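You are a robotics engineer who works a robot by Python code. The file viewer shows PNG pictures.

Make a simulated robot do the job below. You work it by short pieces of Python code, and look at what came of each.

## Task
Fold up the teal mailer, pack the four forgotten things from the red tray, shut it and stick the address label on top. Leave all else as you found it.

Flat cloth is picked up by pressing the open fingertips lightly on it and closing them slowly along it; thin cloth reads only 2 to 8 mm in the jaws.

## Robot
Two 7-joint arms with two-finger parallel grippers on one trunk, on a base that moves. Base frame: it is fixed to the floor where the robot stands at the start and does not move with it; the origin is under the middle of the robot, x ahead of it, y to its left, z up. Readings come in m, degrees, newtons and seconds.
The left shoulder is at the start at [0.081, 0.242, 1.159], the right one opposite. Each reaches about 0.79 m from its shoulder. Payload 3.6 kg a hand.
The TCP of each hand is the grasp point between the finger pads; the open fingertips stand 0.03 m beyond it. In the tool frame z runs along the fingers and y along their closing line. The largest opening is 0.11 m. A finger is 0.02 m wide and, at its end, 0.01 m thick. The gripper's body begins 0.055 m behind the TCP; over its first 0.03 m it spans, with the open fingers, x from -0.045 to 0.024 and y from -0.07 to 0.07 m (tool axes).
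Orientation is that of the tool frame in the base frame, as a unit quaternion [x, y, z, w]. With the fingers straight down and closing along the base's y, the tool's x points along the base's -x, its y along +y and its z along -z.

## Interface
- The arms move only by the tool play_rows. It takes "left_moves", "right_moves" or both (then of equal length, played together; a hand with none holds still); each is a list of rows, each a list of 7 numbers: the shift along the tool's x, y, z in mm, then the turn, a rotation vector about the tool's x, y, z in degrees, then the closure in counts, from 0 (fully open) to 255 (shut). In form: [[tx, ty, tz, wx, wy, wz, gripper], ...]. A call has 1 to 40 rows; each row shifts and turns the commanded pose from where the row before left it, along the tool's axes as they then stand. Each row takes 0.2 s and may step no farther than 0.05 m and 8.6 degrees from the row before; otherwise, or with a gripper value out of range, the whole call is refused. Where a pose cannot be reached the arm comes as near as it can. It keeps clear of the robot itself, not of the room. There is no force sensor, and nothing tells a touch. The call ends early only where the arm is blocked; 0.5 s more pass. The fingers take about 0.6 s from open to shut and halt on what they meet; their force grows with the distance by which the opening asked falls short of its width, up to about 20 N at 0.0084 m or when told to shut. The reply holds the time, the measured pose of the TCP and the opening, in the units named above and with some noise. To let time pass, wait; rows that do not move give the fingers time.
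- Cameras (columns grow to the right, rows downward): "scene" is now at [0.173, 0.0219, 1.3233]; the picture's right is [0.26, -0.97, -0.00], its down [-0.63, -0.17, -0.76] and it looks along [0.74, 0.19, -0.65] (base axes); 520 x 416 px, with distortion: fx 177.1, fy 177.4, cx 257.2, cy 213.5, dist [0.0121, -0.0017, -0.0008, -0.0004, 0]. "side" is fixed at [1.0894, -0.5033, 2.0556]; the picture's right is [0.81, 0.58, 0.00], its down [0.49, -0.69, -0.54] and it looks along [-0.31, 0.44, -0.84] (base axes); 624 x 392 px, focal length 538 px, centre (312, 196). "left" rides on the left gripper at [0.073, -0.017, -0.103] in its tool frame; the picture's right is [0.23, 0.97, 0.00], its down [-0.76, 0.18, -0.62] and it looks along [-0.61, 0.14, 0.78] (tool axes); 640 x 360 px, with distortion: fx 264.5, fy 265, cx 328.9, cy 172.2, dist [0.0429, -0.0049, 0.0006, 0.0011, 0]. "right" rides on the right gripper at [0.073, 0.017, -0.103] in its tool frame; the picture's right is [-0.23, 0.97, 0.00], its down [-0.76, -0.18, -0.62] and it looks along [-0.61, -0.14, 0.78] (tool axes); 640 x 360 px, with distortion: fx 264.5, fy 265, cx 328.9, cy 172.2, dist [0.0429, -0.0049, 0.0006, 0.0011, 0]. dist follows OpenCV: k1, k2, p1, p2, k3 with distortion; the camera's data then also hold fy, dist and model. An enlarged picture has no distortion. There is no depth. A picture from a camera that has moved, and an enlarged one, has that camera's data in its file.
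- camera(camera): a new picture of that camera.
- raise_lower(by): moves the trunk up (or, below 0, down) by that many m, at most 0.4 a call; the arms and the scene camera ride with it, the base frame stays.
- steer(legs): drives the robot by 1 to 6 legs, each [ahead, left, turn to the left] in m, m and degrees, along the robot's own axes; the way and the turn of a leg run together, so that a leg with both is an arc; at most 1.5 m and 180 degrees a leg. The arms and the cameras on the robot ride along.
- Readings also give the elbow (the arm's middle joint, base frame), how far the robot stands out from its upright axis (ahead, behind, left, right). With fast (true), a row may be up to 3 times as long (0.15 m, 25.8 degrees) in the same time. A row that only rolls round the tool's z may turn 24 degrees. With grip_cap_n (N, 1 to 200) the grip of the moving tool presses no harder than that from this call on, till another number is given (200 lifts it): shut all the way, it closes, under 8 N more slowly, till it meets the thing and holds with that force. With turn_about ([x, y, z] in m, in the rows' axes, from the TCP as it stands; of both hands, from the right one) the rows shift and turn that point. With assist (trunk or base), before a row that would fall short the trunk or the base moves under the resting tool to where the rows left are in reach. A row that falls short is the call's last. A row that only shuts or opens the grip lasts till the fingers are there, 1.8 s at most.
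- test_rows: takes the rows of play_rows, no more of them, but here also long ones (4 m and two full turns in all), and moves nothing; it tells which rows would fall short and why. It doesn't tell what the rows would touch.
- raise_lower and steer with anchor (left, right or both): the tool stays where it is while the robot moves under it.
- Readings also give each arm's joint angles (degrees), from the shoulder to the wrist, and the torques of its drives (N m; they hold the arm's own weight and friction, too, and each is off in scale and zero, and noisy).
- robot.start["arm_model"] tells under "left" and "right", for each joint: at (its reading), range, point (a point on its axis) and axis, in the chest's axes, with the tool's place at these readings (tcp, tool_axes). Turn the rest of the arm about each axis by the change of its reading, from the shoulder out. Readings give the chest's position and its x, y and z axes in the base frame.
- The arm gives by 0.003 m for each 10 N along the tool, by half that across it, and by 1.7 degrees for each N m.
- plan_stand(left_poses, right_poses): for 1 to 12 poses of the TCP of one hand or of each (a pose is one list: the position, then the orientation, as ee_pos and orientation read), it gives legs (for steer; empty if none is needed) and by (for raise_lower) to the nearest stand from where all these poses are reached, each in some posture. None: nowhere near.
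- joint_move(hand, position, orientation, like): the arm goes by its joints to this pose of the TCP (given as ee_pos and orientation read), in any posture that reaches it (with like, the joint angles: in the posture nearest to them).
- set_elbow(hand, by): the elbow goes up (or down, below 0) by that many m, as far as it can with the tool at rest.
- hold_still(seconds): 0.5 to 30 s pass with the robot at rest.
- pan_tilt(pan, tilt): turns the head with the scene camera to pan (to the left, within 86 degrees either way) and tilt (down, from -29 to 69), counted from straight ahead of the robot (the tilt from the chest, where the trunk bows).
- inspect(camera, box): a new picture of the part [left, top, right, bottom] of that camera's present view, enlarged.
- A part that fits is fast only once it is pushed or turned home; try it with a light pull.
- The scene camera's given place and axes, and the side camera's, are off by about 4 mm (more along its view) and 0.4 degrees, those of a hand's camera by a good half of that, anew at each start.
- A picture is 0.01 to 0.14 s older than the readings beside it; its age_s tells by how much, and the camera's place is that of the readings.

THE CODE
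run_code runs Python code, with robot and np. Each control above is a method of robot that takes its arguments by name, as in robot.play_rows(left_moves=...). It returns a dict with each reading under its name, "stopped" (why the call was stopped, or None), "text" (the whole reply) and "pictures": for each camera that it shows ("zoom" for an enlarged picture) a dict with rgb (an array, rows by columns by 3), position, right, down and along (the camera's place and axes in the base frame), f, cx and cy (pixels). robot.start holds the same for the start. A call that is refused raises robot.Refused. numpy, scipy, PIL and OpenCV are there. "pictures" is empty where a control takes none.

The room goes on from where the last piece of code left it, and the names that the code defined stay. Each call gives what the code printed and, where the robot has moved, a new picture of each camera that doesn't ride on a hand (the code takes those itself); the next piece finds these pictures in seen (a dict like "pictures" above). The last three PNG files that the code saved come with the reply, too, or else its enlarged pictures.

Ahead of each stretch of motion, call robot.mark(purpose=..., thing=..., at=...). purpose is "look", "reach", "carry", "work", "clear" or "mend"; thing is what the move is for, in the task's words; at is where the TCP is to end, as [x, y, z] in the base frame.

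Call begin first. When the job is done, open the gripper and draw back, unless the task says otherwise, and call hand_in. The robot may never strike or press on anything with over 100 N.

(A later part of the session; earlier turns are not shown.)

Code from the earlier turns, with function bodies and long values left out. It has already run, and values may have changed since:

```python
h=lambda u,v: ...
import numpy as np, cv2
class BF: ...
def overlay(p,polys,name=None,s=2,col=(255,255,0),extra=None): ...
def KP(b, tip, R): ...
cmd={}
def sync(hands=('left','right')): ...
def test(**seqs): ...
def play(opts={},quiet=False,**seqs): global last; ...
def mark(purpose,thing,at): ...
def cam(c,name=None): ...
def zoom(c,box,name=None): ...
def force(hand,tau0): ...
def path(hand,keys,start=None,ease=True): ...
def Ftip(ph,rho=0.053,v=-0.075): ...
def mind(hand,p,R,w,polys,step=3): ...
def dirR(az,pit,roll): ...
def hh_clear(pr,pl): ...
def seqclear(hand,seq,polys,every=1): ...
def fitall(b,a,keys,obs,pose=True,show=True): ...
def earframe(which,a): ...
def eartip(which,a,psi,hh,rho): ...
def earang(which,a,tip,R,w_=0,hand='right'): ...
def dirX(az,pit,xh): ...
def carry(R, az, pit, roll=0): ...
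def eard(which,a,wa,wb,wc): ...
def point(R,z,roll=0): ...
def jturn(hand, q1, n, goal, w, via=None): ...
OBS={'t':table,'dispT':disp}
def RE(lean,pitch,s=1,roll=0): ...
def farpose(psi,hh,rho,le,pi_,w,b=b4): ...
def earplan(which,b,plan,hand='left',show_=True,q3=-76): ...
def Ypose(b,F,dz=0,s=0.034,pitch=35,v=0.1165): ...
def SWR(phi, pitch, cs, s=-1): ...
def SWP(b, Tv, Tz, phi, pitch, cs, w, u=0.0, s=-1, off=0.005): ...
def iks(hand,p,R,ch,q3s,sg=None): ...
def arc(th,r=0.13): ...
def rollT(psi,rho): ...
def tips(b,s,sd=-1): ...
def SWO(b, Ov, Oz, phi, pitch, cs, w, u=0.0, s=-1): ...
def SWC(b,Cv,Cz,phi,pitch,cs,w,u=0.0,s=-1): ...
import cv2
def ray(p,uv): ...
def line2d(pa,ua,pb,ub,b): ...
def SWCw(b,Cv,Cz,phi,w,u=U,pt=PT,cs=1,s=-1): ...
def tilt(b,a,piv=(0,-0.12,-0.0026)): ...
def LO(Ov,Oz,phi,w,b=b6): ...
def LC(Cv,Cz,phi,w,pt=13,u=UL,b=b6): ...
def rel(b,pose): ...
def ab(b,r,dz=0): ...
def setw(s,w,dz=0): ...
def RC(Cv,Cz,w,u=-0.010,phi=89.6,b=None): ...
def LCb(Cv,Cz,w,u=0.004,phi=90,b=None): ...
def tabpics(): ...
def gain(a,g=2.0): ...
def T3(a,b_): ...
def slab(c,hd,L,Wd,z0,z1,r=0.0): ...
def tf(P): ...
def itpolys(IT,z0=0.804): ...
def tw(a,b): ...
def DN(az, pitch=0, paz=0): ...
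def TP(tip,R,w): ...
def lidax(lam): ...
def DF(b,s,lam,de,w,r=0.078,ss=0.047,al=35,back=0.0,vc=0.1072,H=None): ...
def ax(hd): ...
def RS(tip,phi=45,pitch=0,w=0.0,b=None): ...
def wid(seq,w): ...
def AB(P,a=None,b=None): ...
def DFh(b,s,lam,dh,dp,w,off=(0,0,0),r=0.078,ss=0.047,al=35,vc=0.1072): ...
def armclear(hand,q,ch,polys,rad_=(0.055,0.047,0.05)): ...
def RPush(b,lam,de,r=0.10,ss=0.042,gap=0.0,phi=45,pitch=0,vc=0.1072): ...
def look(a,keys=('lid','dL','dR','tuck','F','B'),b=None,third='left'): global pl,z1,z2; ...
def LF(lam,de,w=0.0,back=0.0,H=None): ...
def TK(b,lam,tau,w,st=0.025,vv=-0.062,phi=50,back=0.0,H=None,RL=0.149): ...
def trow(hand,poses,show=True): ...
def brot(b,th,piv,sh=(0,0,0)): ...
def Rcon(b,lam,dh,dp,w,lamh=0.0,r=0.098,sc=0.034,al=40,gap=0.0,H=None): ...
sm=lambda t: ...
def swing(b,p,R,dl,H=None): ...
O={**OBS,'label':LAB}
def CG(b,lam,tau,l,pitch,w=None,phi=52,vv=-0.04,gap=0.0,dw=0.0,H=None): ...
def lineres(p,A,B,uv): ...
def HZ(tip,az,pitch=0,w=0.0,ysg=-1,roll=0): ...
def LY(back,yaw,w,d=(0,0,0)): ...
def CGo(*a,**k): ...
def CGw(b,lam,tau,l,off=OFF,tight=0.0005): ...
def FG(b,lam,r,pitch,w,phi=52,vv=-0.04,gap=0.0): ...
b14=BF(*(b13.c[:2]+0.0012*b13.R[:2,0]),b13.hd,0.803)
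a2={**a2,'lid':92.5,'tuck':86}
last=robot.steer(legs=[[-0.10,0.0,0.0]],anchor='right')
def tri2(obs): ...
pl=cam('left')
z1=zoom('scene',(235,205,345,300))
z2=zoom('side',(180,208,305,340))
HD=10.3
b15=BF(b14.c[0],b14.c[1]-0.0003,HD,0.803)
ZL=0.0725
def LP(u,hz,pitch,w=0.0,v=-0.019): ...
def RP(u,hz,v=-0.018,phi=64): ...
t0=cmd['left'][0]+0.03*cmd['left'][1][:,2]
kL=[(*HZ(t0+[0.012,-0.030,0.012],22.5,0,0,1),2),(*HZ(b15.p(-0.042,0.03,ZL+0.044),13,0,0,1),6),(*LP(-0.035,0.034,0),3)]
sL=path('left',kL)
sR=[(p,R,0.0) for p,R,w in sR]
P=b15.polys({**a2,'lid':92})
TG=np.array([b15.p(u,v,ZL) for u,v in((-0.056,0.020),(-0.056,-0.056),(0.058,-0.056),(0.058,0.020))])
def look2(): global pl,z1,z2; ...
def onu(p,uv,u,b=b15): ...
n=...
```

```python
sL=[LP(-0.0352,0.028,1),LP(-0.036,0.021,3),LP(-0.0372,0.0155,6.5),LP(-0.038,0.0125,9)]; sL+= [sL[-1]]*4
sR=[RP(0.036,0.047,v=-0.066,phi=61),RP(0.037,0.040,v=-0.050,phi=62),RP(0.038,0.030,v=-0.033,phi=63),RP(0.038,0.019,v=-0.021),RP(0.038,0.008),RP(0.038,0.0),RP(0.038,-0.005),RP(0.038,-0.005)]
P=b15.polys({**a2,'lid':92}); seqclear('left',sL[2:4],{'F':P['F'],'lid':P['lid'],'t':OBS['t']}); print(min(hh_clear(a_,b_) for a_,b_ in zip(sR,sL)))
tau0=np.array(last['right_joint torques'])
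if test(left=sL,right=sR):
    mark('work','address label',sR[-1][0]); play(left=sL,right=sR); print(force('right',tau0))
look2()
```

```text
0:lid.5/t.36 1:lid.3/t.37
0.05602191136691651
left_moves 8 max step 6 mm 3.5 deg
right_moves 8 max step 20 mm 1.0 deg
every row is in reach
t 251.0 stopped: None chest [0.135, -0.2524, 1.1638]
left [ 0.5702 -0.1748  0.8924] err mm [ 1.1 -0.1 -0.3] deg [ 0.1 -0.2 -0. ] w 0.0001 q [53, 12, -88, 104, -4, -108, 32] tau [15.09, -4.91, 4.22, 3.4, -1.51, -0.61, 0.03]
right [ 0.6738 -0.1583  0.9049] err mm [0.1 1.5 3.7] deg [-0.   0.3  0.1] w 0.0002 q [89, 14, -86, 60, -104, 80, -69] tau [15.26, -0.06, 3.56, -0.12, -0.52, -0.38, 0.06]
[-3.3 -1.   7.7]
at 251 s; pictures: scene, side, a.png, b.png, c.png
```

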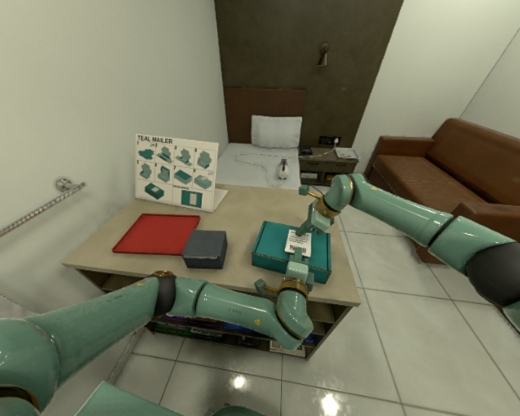

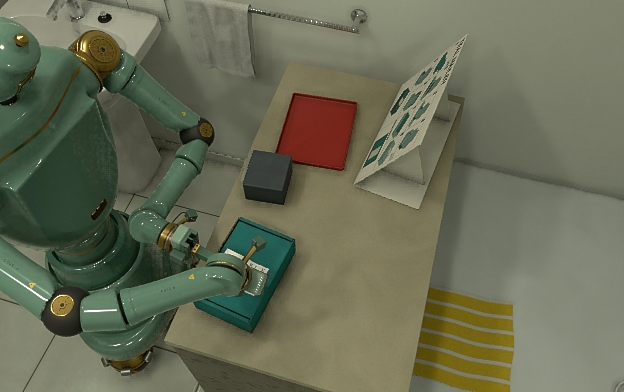

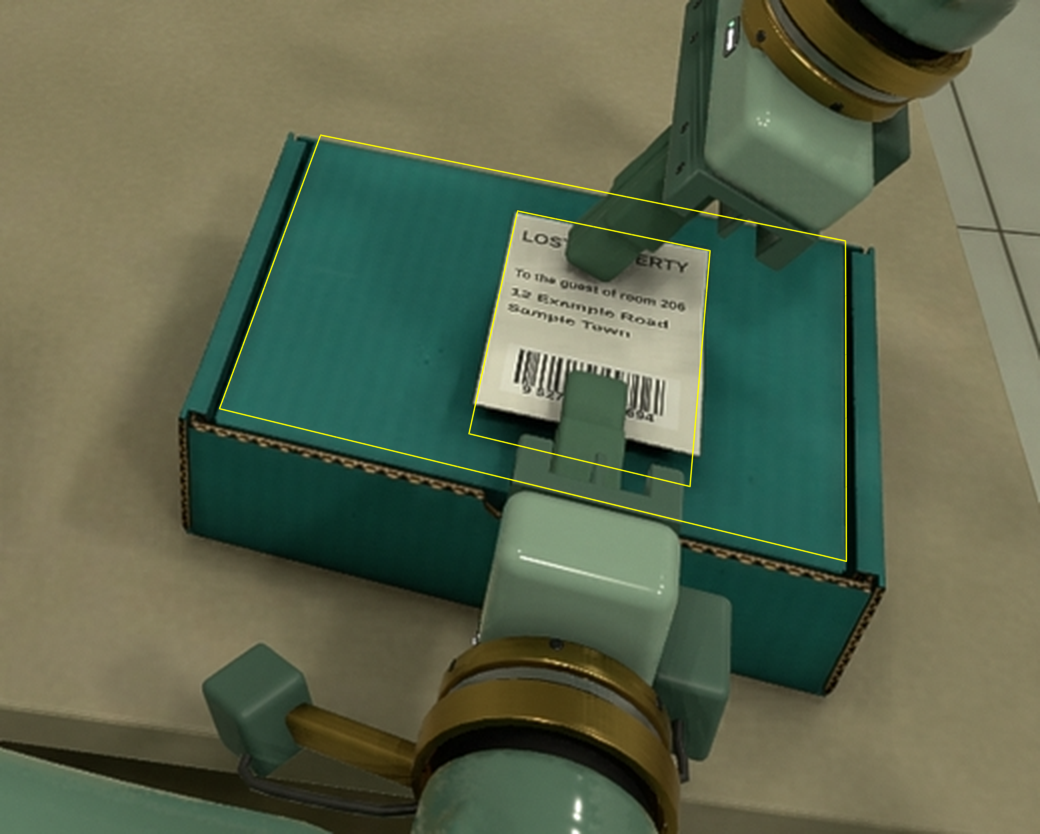

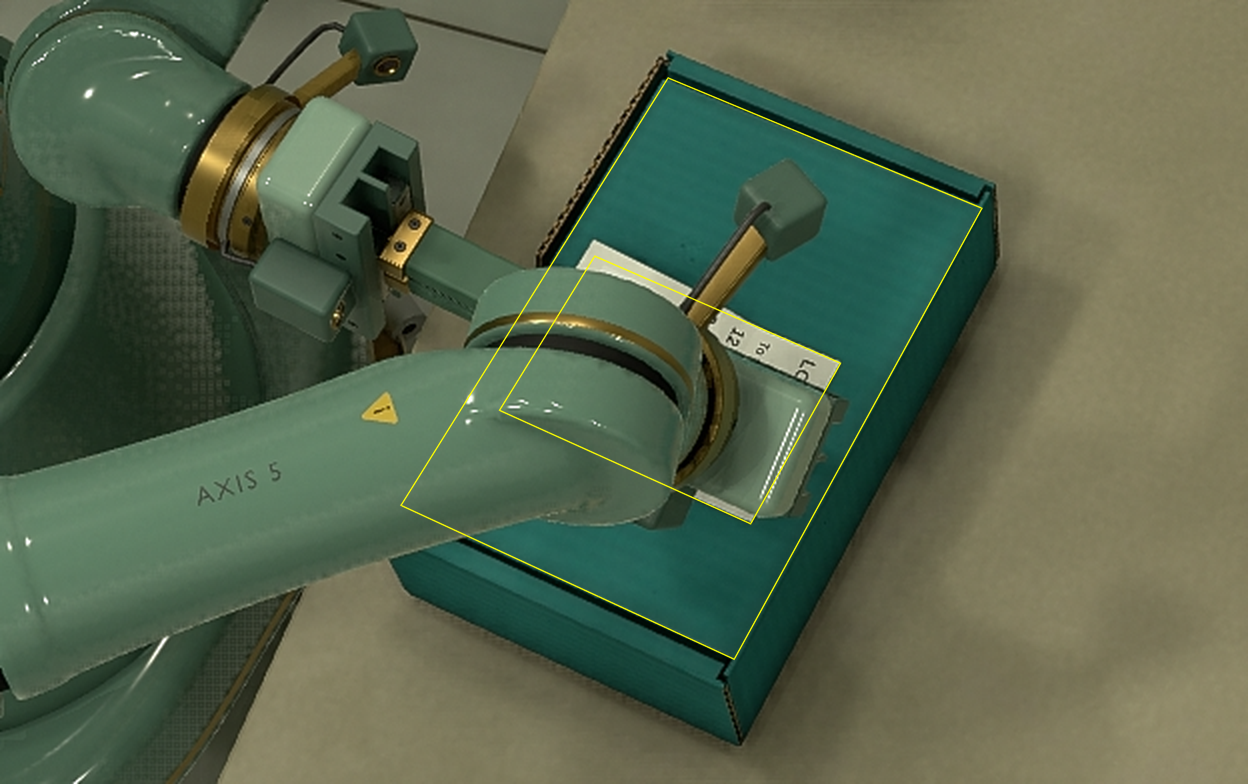

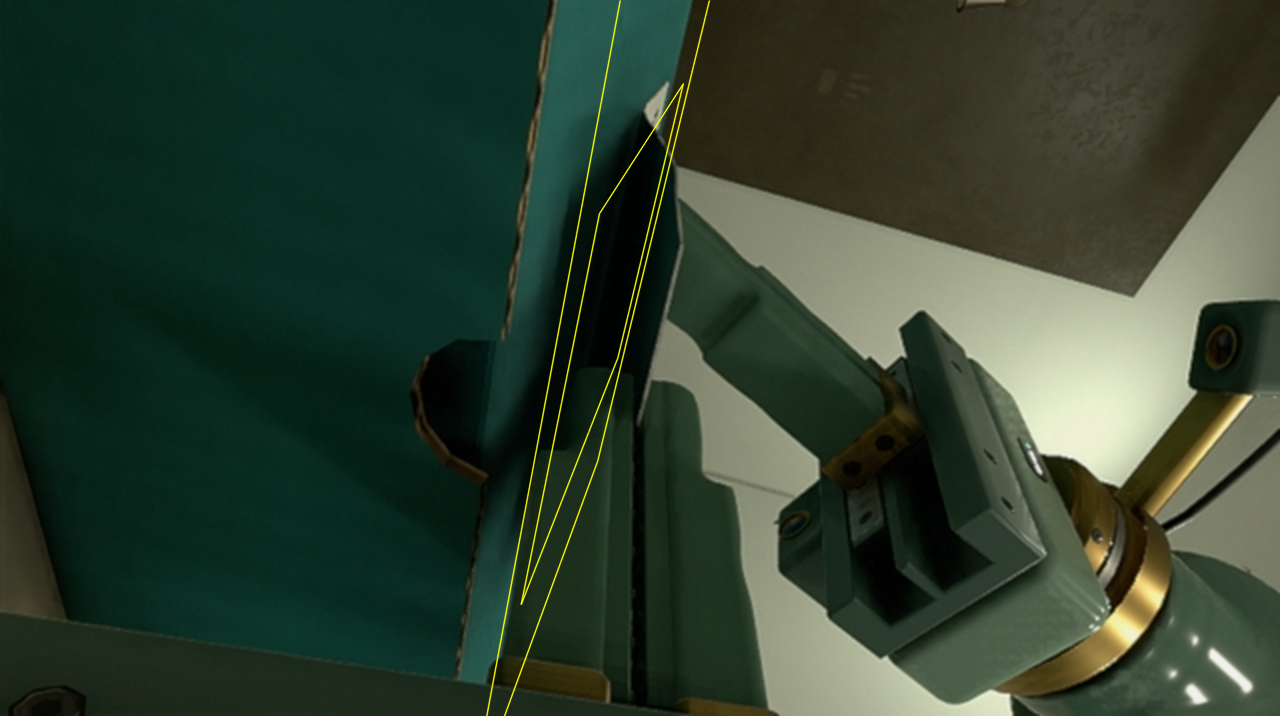

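```python
kL=[(*LP(-0.0378,0.0165,9,0.008),1),(*LP(-0.0378,0.0165,9,0.008),1),(*LP(-0.066,0.021,9,0.008),2),(*LP(-0.098,0.036,8,0.02,v=-0.012),2),(*HZ([0.485,-0.095,0.965],4,3,0.08,1),5)]
sL=path('left',kL)
P=b15.polys({**a2,'lid':92}); seqclear('left',sL,{'F':P['F'],'lid':P['lid'],'t':OBS['t'],'d':OBS['dispT']})
if test(left=sL):
    mark('clear','address label',sL[-1][0]); play(left=sL)
look2()
```

```text
0:lid.3/t.41 1:lid.3/t.41 2:F.5/t.44 3:lid.9/t.53 4:F.15/t.67 5:F.30/t.82 6:F.43/t.95 7:F.55/t.107 8:F.65/t.117 9:F.72/t.124 10:F.73/t.127
left_moves 11 max step 29 mm 2.1 deg
left hand would fall short: row 8, 9, 10 (row 8: the arm would meet the robot's body; short by 0.012 m and 1.0 degrees; another posture of the arm reaches the last pose; with assist the robot looks for a place from which the rows are in reach)
at 251 s; pictures: scene, side, a.png, b.png, c.png
```

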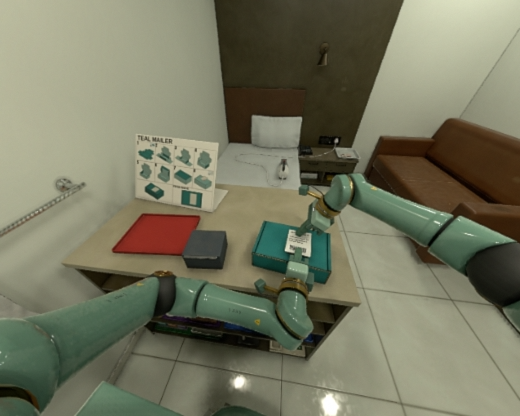

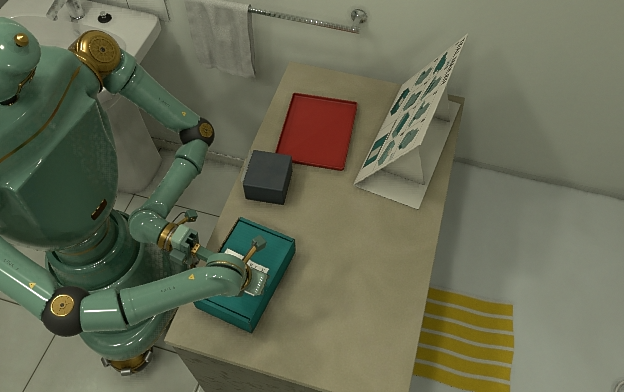

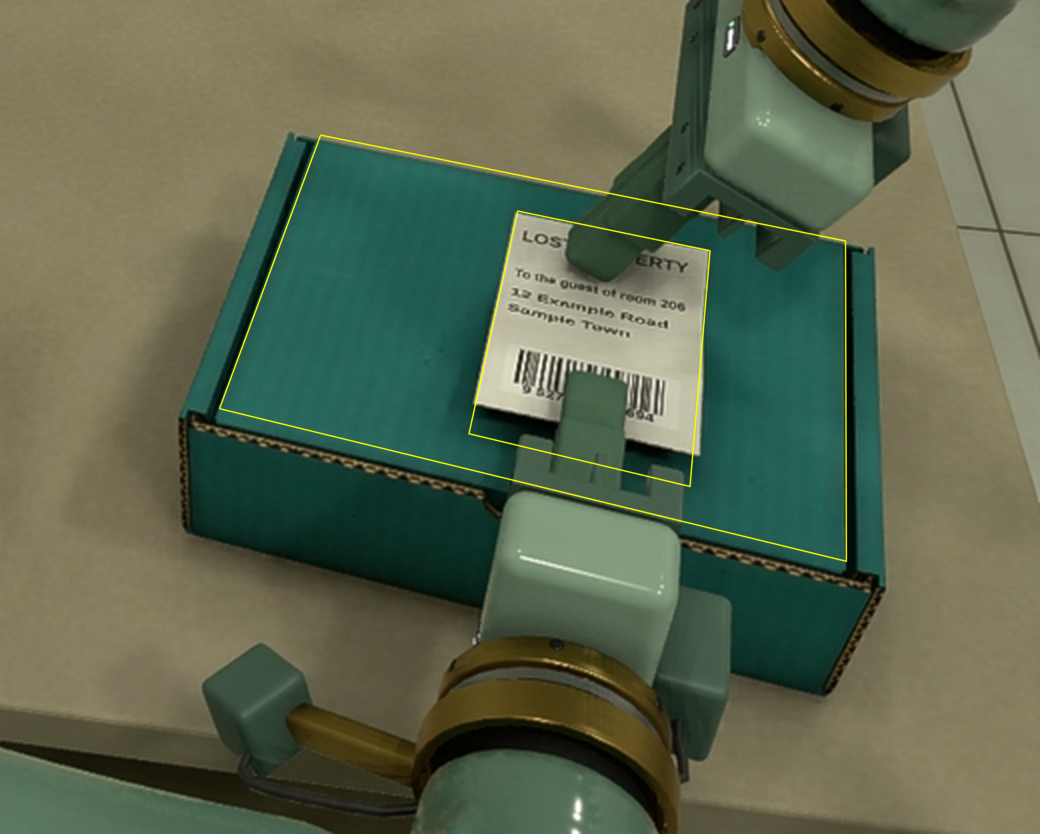

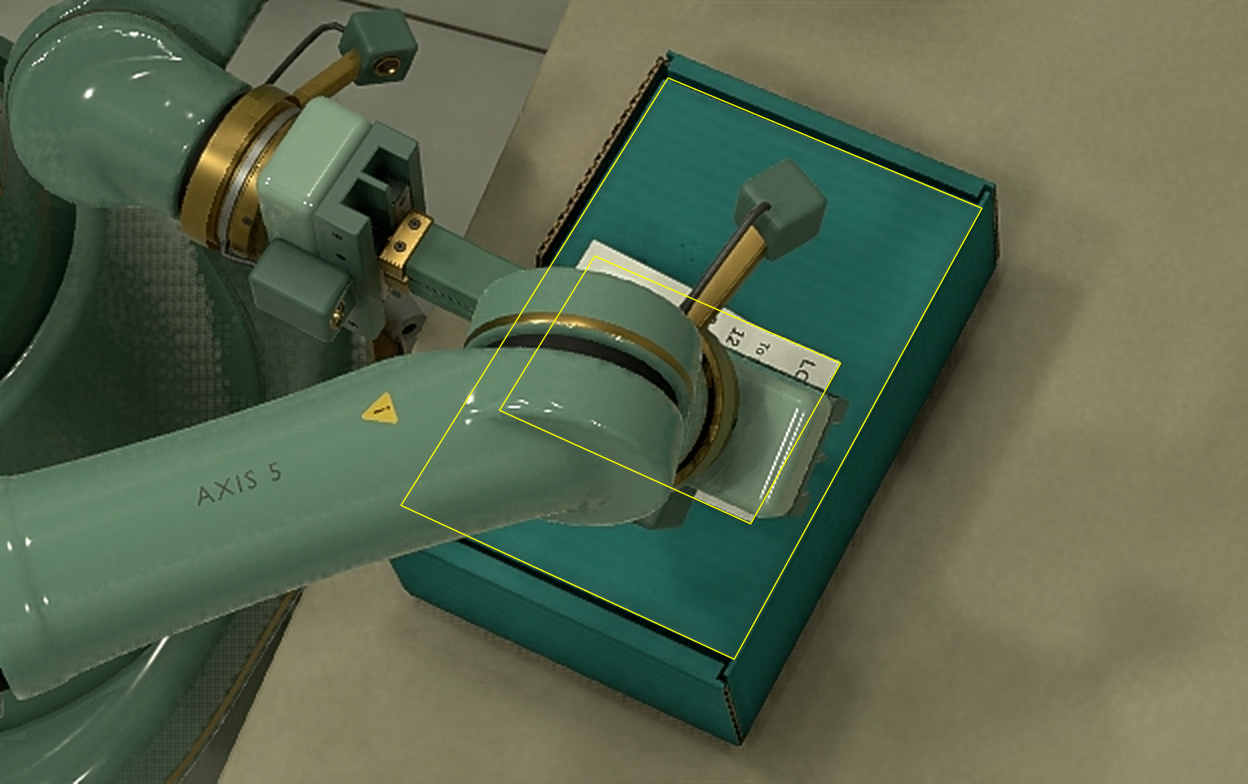

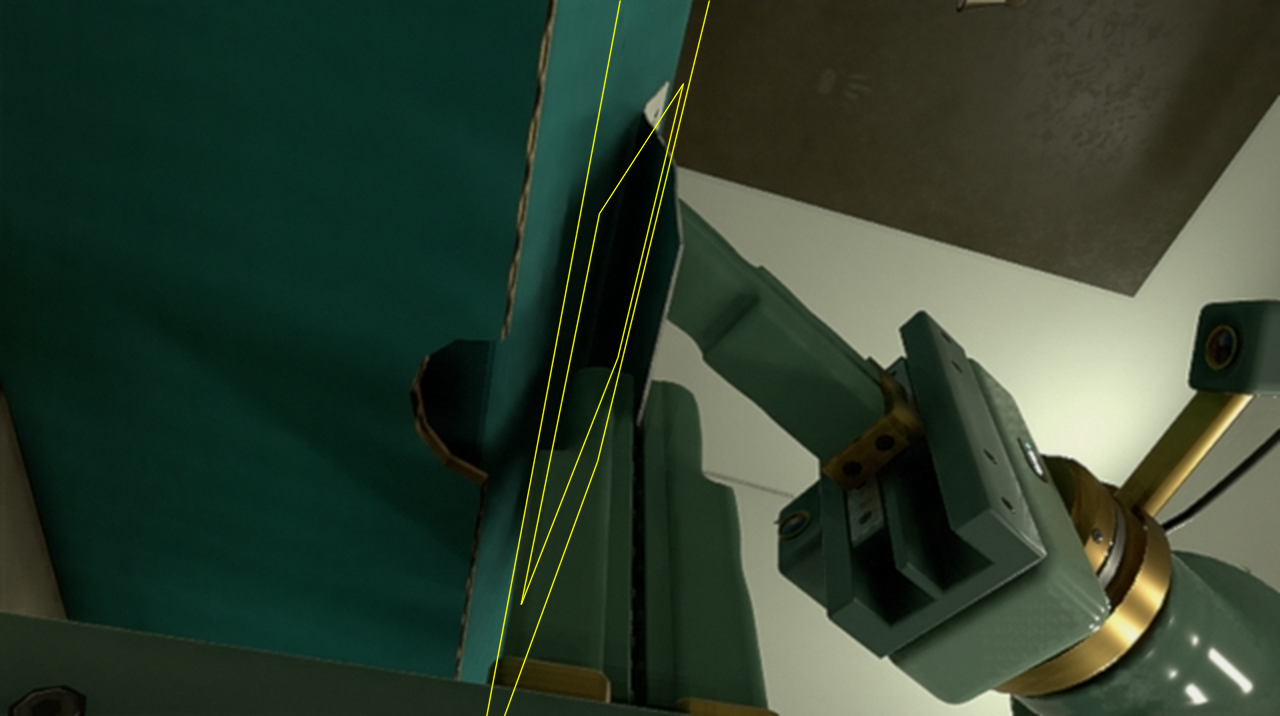

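```python
kL=[(*LP(-0.0378,0.0165,9,0.008),1),(*LP(-0.0378,0.0165,9,0.008),1),(*LP(-0.066,0.021,9,0.008),2),(*LP(-0.086,0.038,7,0.02,v=0.005),2),(*HZ([0.500,-0.040,0.955],8,0,0.08,1),5)]
sL=path('left',kL)
seqclear('left',sL,{'F':P['F'],'lid':P['lid'],'t':OBS['t'],'d':OBS['dispT']})
if test(left=sL):
    mark('clear','address label',sL[-1][0]); play(left=sL)
look2()
```

```text
0:lid.3/t.41 1:lid.3/t.41 2:F.5/t.44 3:lid.9/t.53 4:F.14/t.63 5:F.24/t.73 6:F.31/t.80 7:F.38/t.87 8:F.44/t.92 9:F.48/t.96 10:F.47/t.98
left_moves 11 max step 33 mm 1.8 deg
every row is in reach
t 254.3 stopped: None chest [0.1349, -0.2523, 1.164]
left [ 0.4721 -0.0463  0.9529] err mm [ 1.8 -2.1 -2.1] deg [0.2 0.2 0.1] w 0.0794 q [53, 43, -95, 136, -15, -111, 36] tau [11.61, 1.98, 3.98, 2.79, -1.46, -0.53, 0.09]
right [ 0.6738 -0.1583  0.9048] err mm [0.1 1.5 3.6] deg [0.1 0.3 0.1] w 0.0002 q [88, 14, -86, 60, -104, 79, -70] tau [16.11, -0.37, 3.5, -0.26, -0.45, -0.24, 0.07]
at 254 s; pictures: scene, side, a.png, b.png, c.png
```

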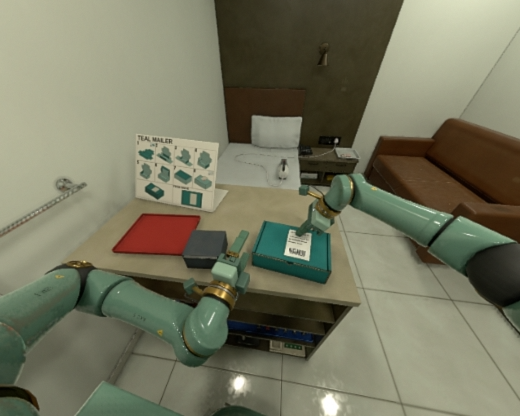

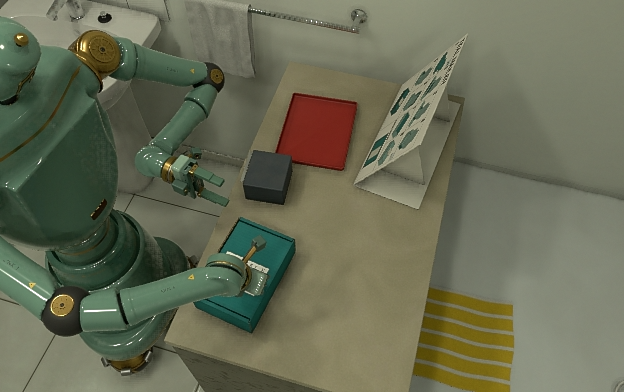

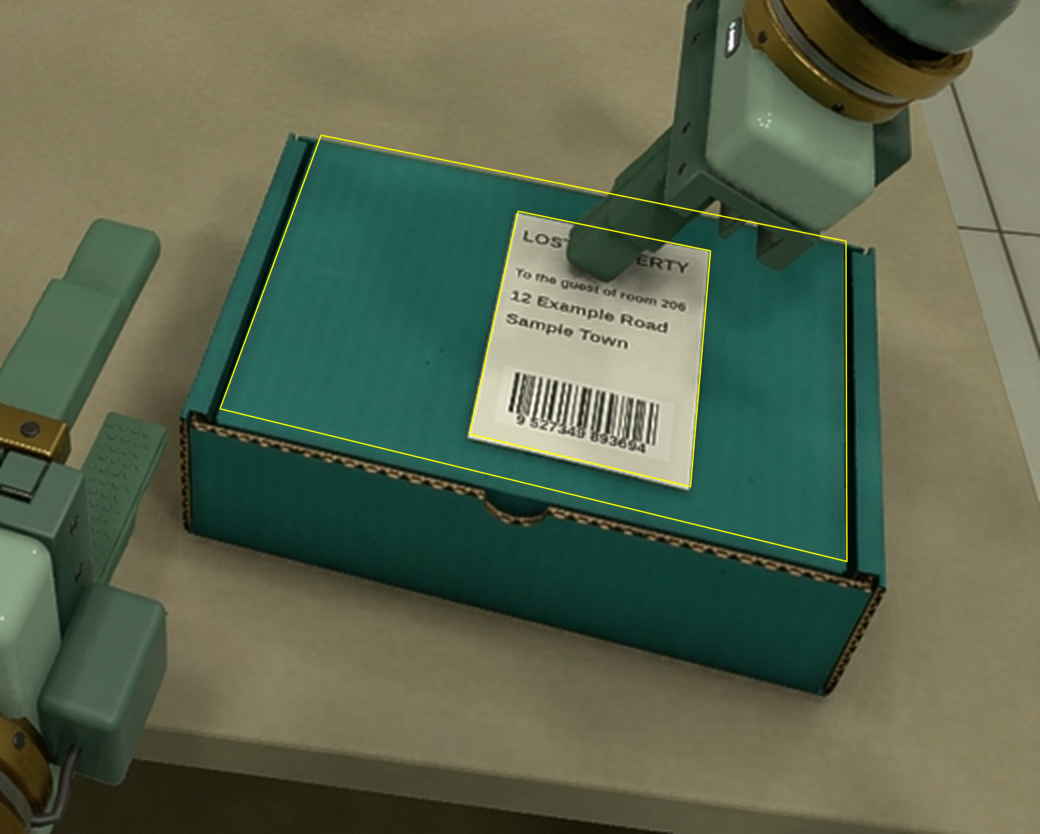

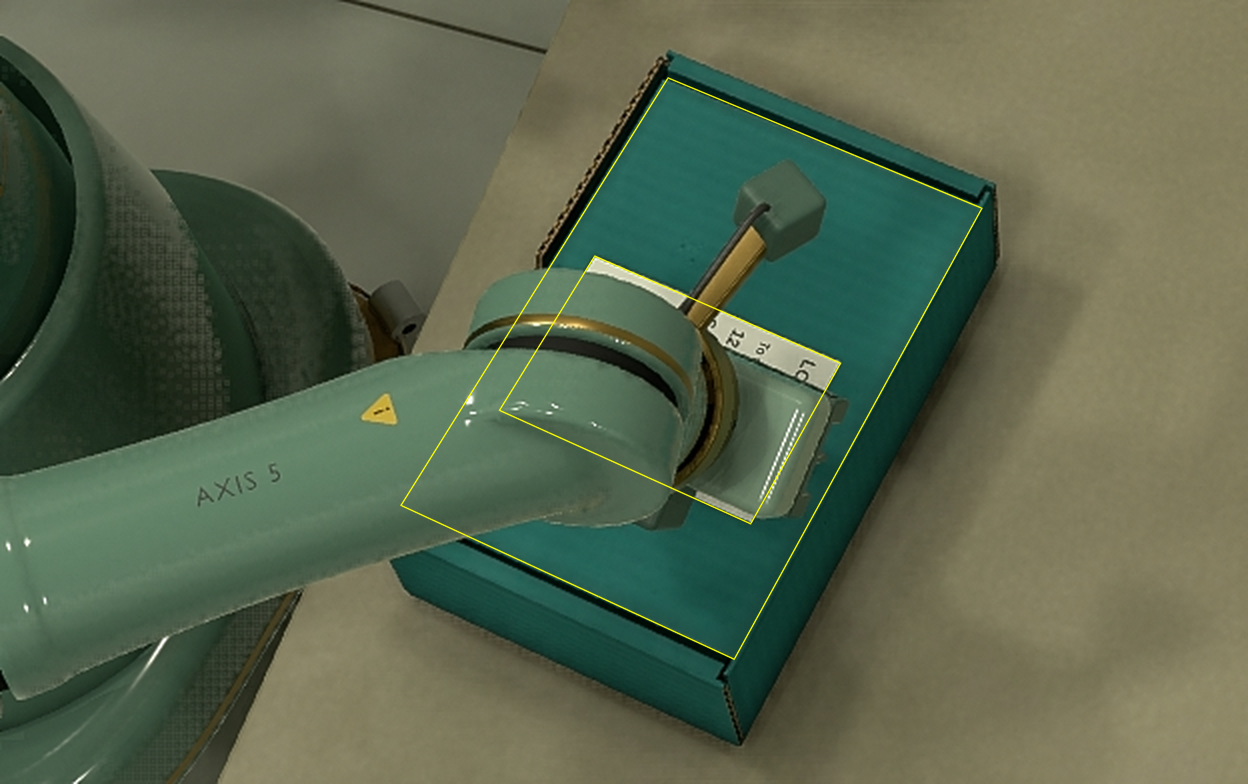

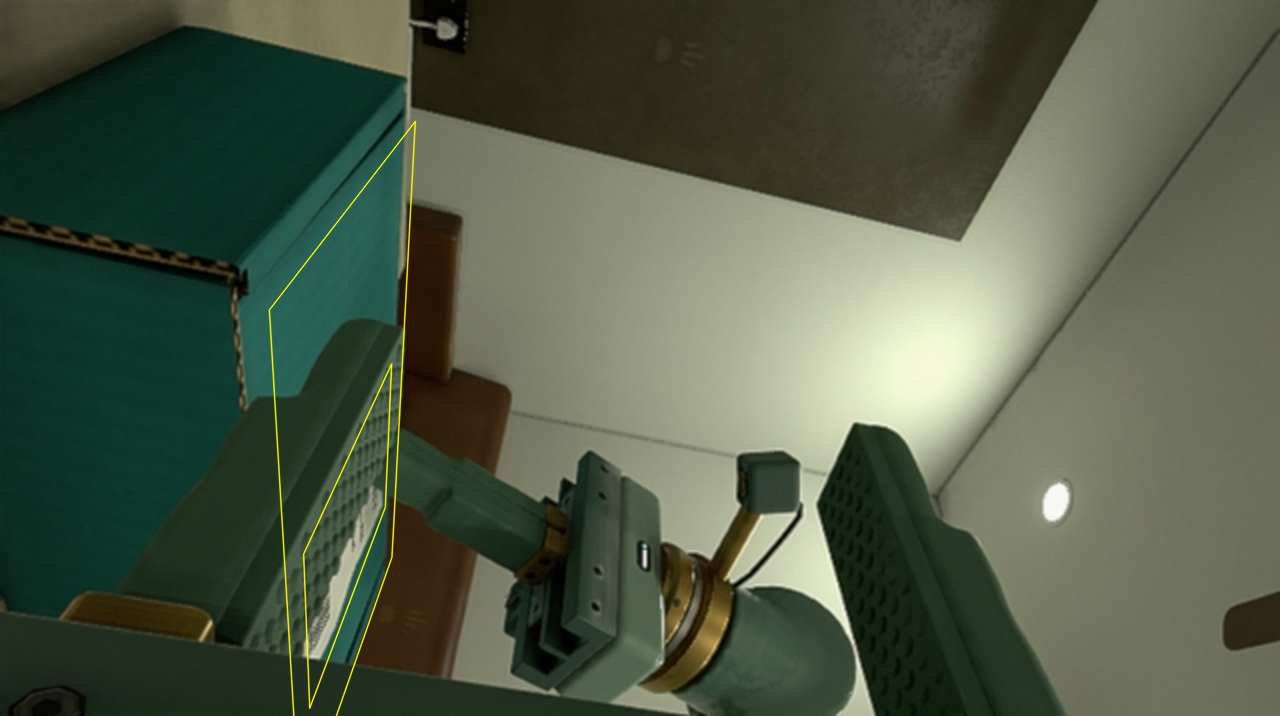

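```python
sR=[RP(0.036,0.005),RP(0.018,0.011),RP(0.002,0.005),RP(0.001,-0.003),RP(0.001,-0.0072),RP(0.001,-0.0072),RP(0.001,-0.0072)]
mark('work','address label',sR[-1][0])
if test(right=sR):
    play(right=sR); print(force('right',tau0))
    sR=[RP(-0.001,0.004),RP(-0.019,0.010),RP(-0.036,0.004),RP(-0.037,-0.004),RP(-0.037,-0.0085),RP(-0.037,-0.0085),RP(-0.037,-0.0085)]
    mark('work','address label',sR[-1][0]); play(right=sR); print(force('right',tau0))
look2()
```

```text
right_moves 7 max step 19 mm 0.0 deg
every row is in reach
t 255.8 stopped: None chest [0.1352, -0.2522, 1.164]
left [ 0.4726 -0.0461  0.9531] err mm [ 2.3 -1.9 -1.9] deg [0.2 0.2 0.1] w 0.0794 q [53, 43, -95, 136, -15, -111, 36] tau [11.74, 1.94, 3.92, 2.95, -1.38, -0.54, 0.08]
right [ 0.6377 -0.1666  0.9043] err mm [ 0.4 -0.2  5.3] deg [ 0.3 -0.  -0.1] w 0.0002 q [88, 20, -86, 75, -107, 77, -59] tau [14.62, -0.73, 3.97, 1.09, 0.02, 0.31, 0.17]
[ 0.5 -0.2  6.5]
t 257.3 stopped: None chest [0.1351, -0.2523, 1.164]
left [ 0.4725 -0.0462  0.9531] err mm [ 2.2 -2.  -1.9] deg [0.2 0.2 0.1] w 0.0794 q [53, 43, -95, 136, -15, -111, 36] tau [12.0, 1.8, 3.71, 3.27, -1.33, -0.58, 0.02]
right [ 0.6001 -0.1727  0.9027] err mm [0.2 0.5 5. ] deg [ 0.3 -0.  -0.1] w 0.0002 q [87, 24, -87, 87, -110, 75, -50] tau [12.61, 0.06, 3.55, 0.71, 0.04, 0.42, 0.1]
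[0.3 0.1 9.7]
at 257 s; pictures: scene, side, a.png, b.png, c.png
```

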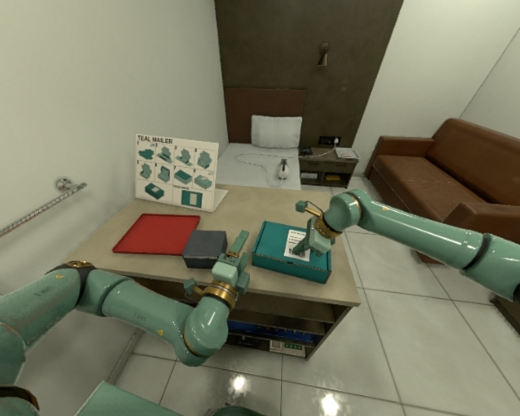

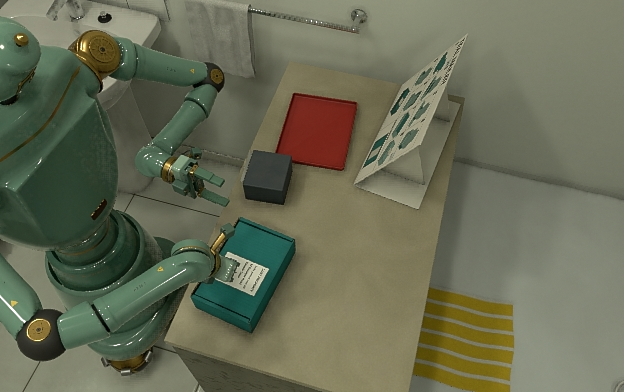

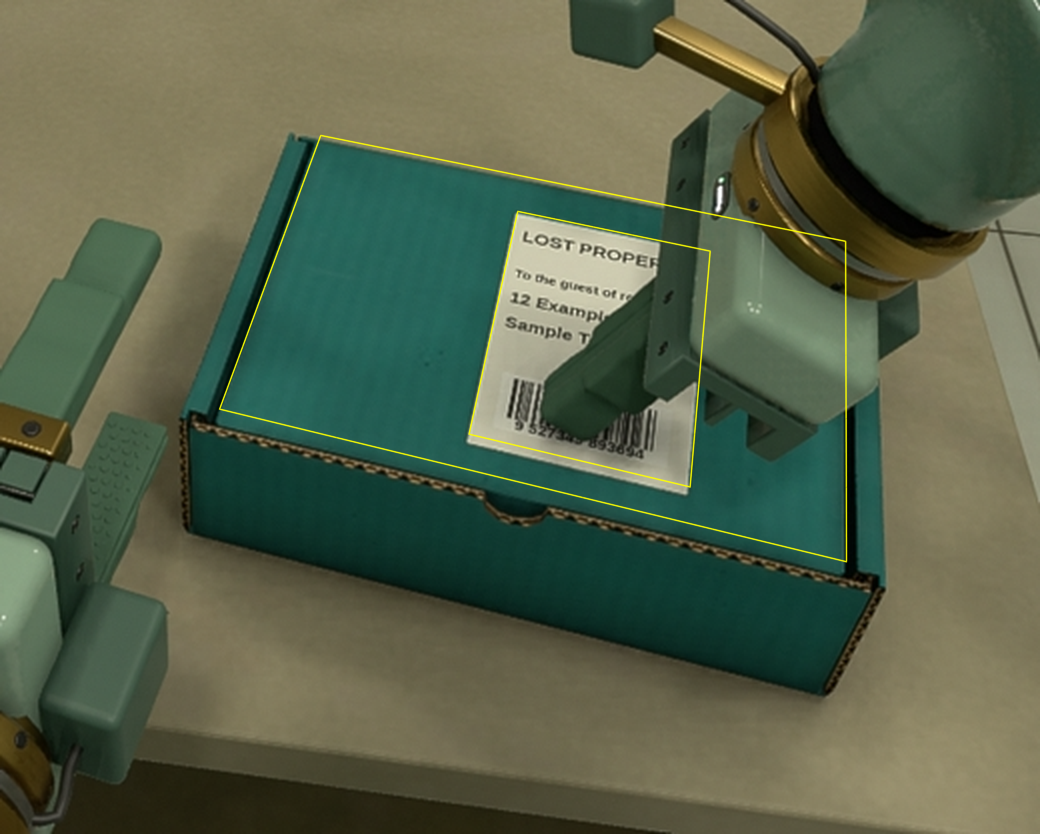

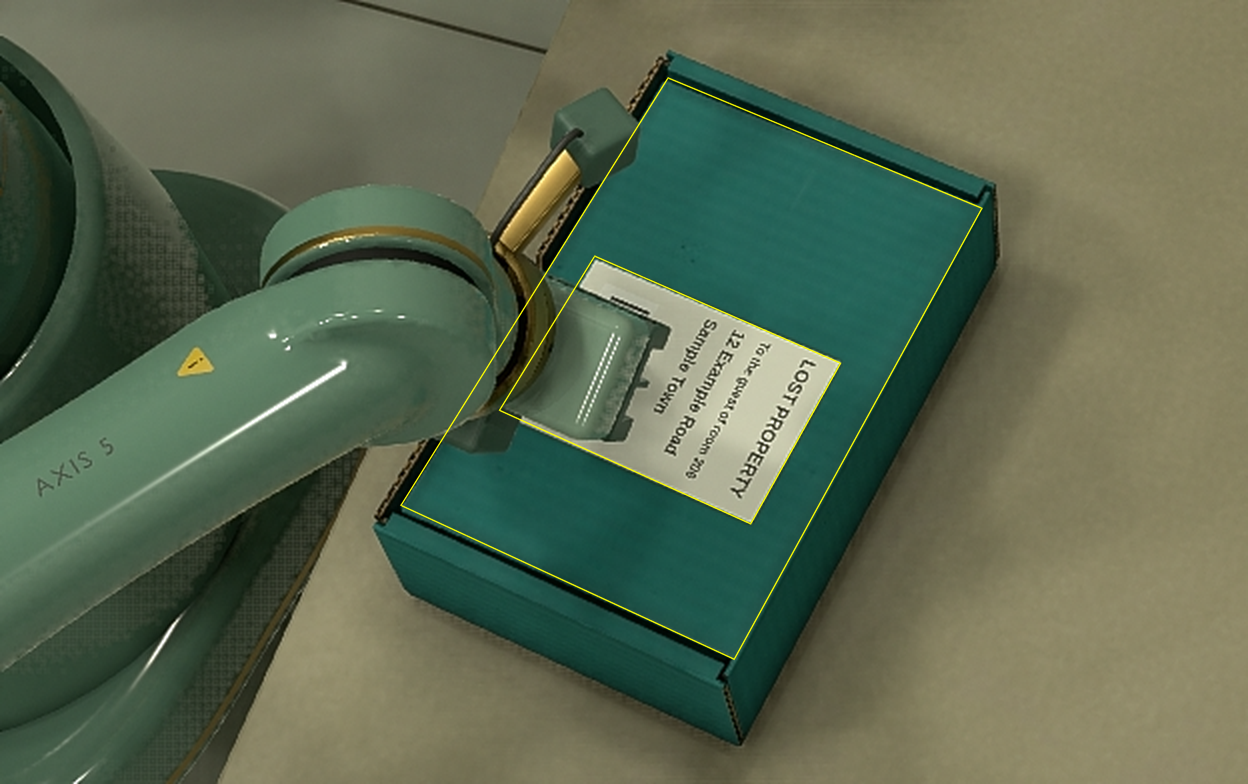

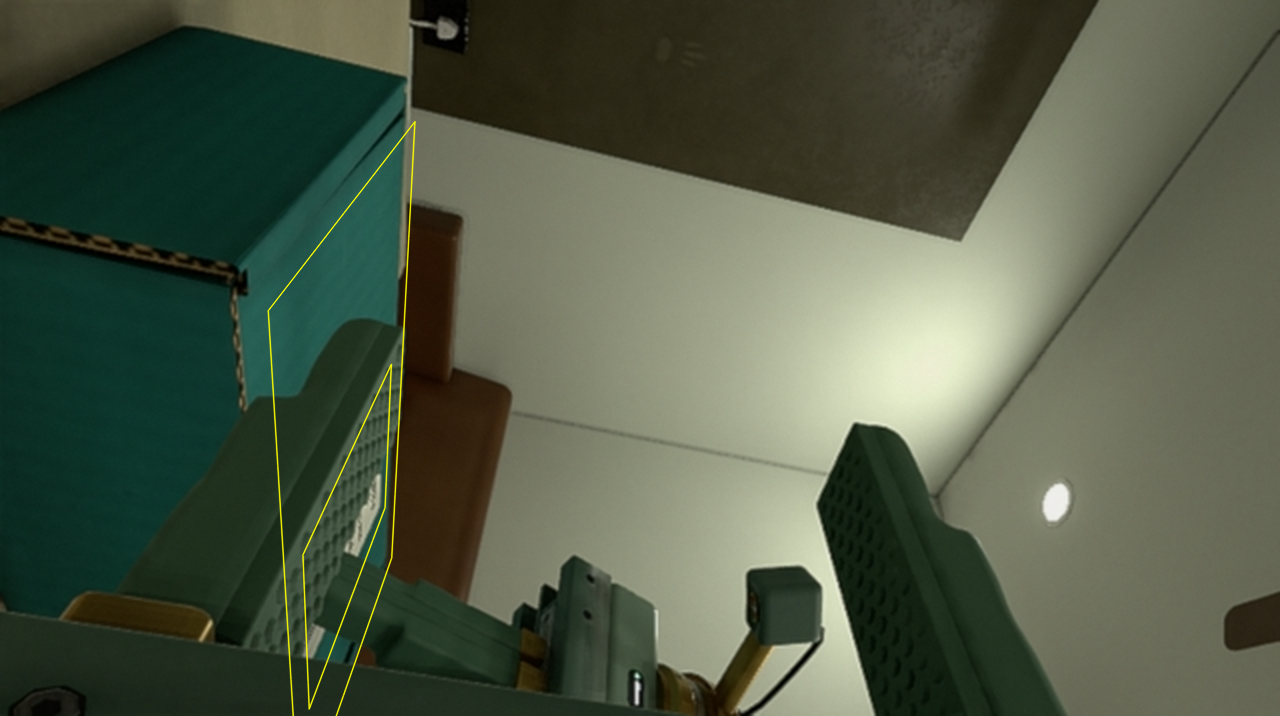

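```python
fin=RS([-0.085,-0.185,0.185],48,0,0.08,b=b15)
sR=path('right',[(*RP(-0.037,0.018),2),(*fin,7)])
if test(right=sR):
    mark('clear','teal mailer',fin[0]); play(right=sR)
z1=zoom('scene',(235,205,345,300)); z2=zoom('side',(170,208,295,340)); pr=cam('right')
overlay(z1,{},'a.png'); overlay(z2,{},'b.png'); overlay(pr,{},'c.png')
```

```text
right_moves 9 max step 40 mm 3.2 deg
every row is in reach
t 259.6 stopped: None chest [0.1358, -0.2518, 1.1638]
left [ 0.4727 -0.0454  0.9528] err mm [ 2.4 -1.2 -2.2] deg [0.2 0.2 0.1] w 0.0794 q [53, 43, -95, 136, -15, -111, 36] tau [11.68, 1.71, 3.89, 3.15, -1.3, -0.58, 0.06]
right [ 0.5843 -0.3611  1.0093] err mm [-1.  -0.3 -1. ] deg [ 0.3  0.1 -0. ] w 0.0798 q [84, 62, -72, 108, -87, 78, -72] tau [12.9, 1.21, 7.38, 0.35, 0.53, -0.16, 0.07]
at 260 s; pictures: scene, side, a.png, b.png, c.png
```

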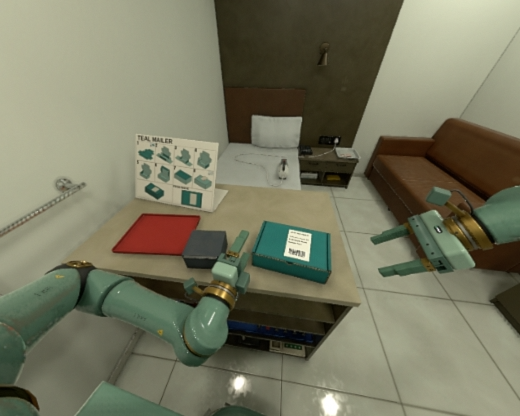

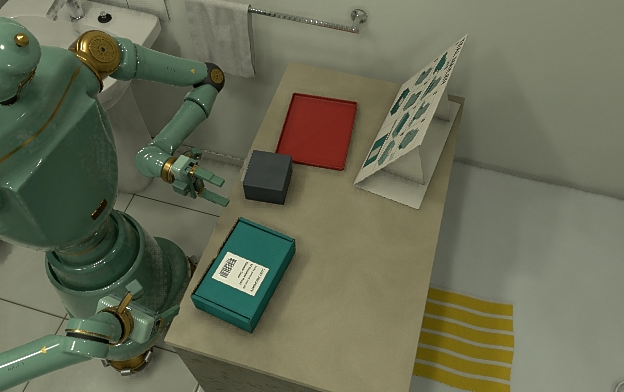

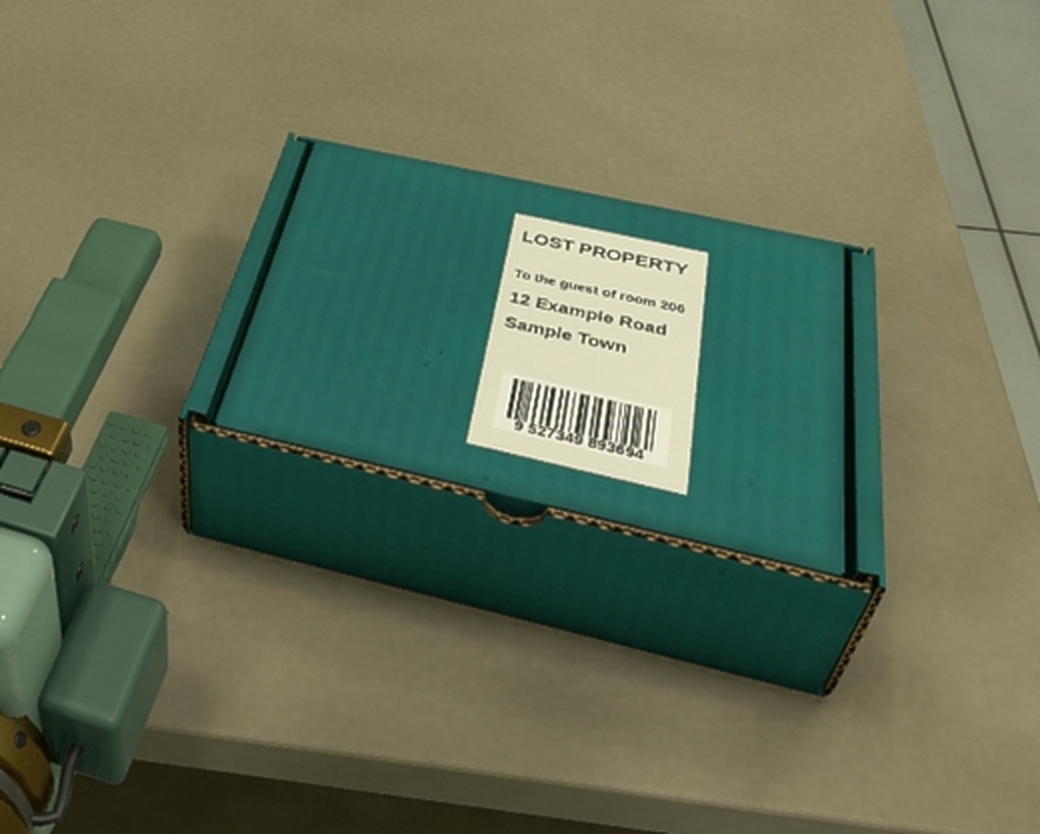

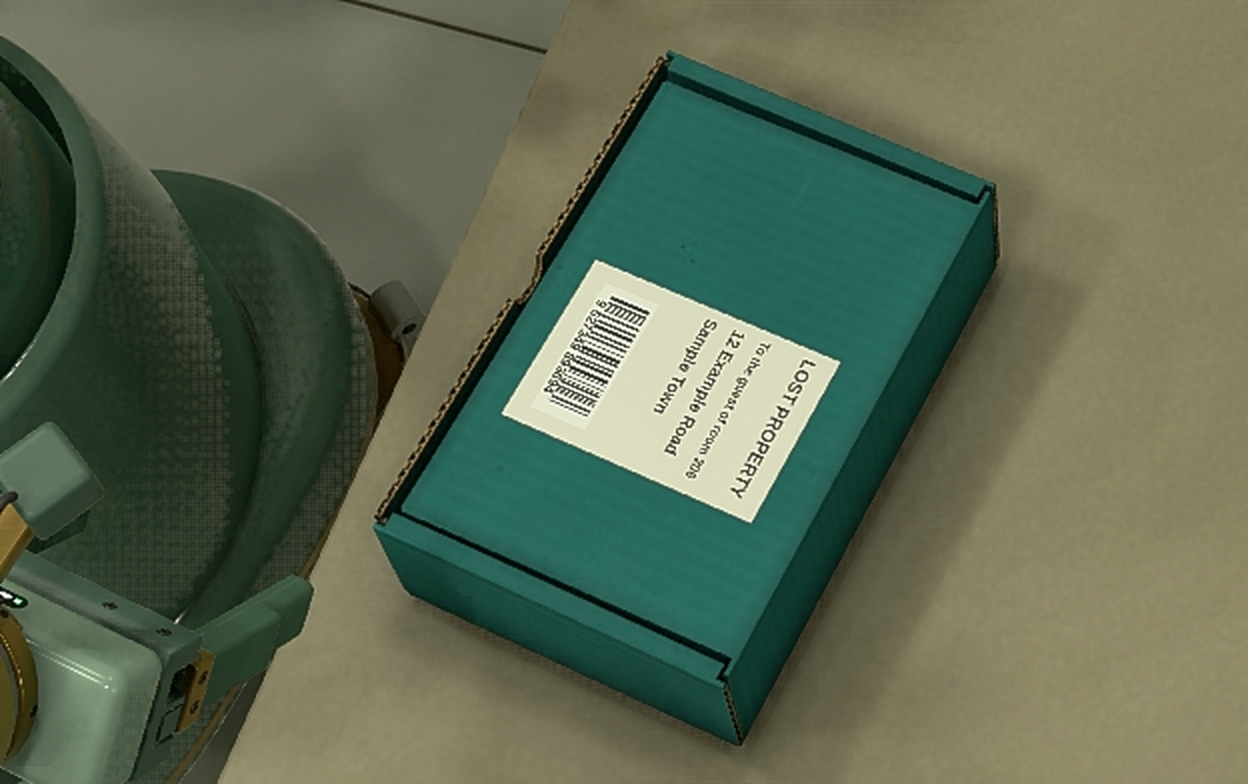

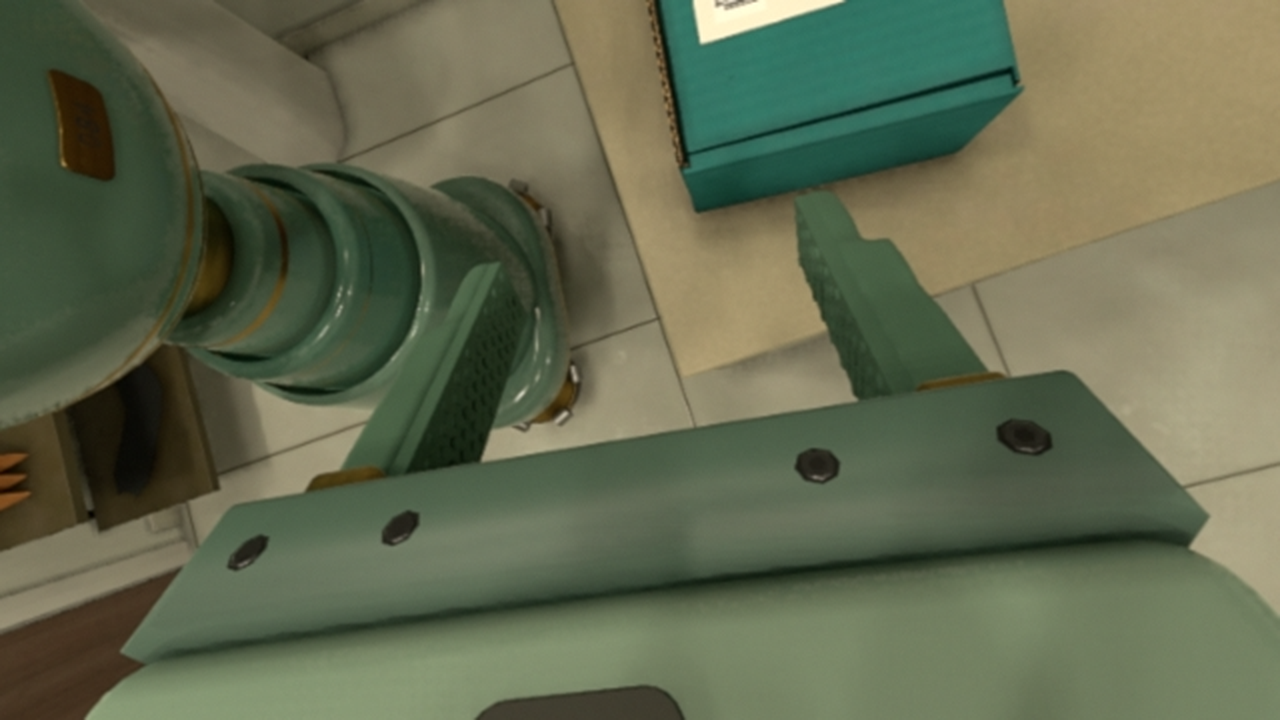

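```python
mark('clear','teal mailer',cmd['left'][0]+[0,0,0.09])
last=robot.raise_lower(by=0.09); print(last['stopped'],last['left_ee_pos'],last['right_ee_pos'],last['left_gripper_width'],last['right_gripper_width']); sync()
last=robot.hold_still(seconds=3)
z2b=zoom('side',(170,208,295,340)); overlay(z2b,{},'b.png')
g0=cv2.cvtColor(z2['rgb'],cv2.COLOR_RGB2GRAY).astype(np.float32); g1=cv2.cvtColor(z2b['rgb'],cv2.COLOR_RGB2GRAY).astype(np.float32)
print('label shift px',cv2.phaseCorrelate(g0[120:270,240:430].copy(),g1[120:270,240:430].copy()))
from PIL import Image
s0=robot.start['pictures']['side']['rgb']; s1=cam('side')['rgb']
Image.fromarray(np.concatenate([s0,s1],0)).resize((936,1176)).save('a.png')
```

```text
None [0.4719, -0.0425, 1.042] [0.5849, -0.3607, 1.0994] 0.0794 0.0798
label shift px ((-0.002351499624523967, 0.0033172413569673154), 0.9960289499370588)
at 264 s; pictures: scene, side, b.png, a.png
```

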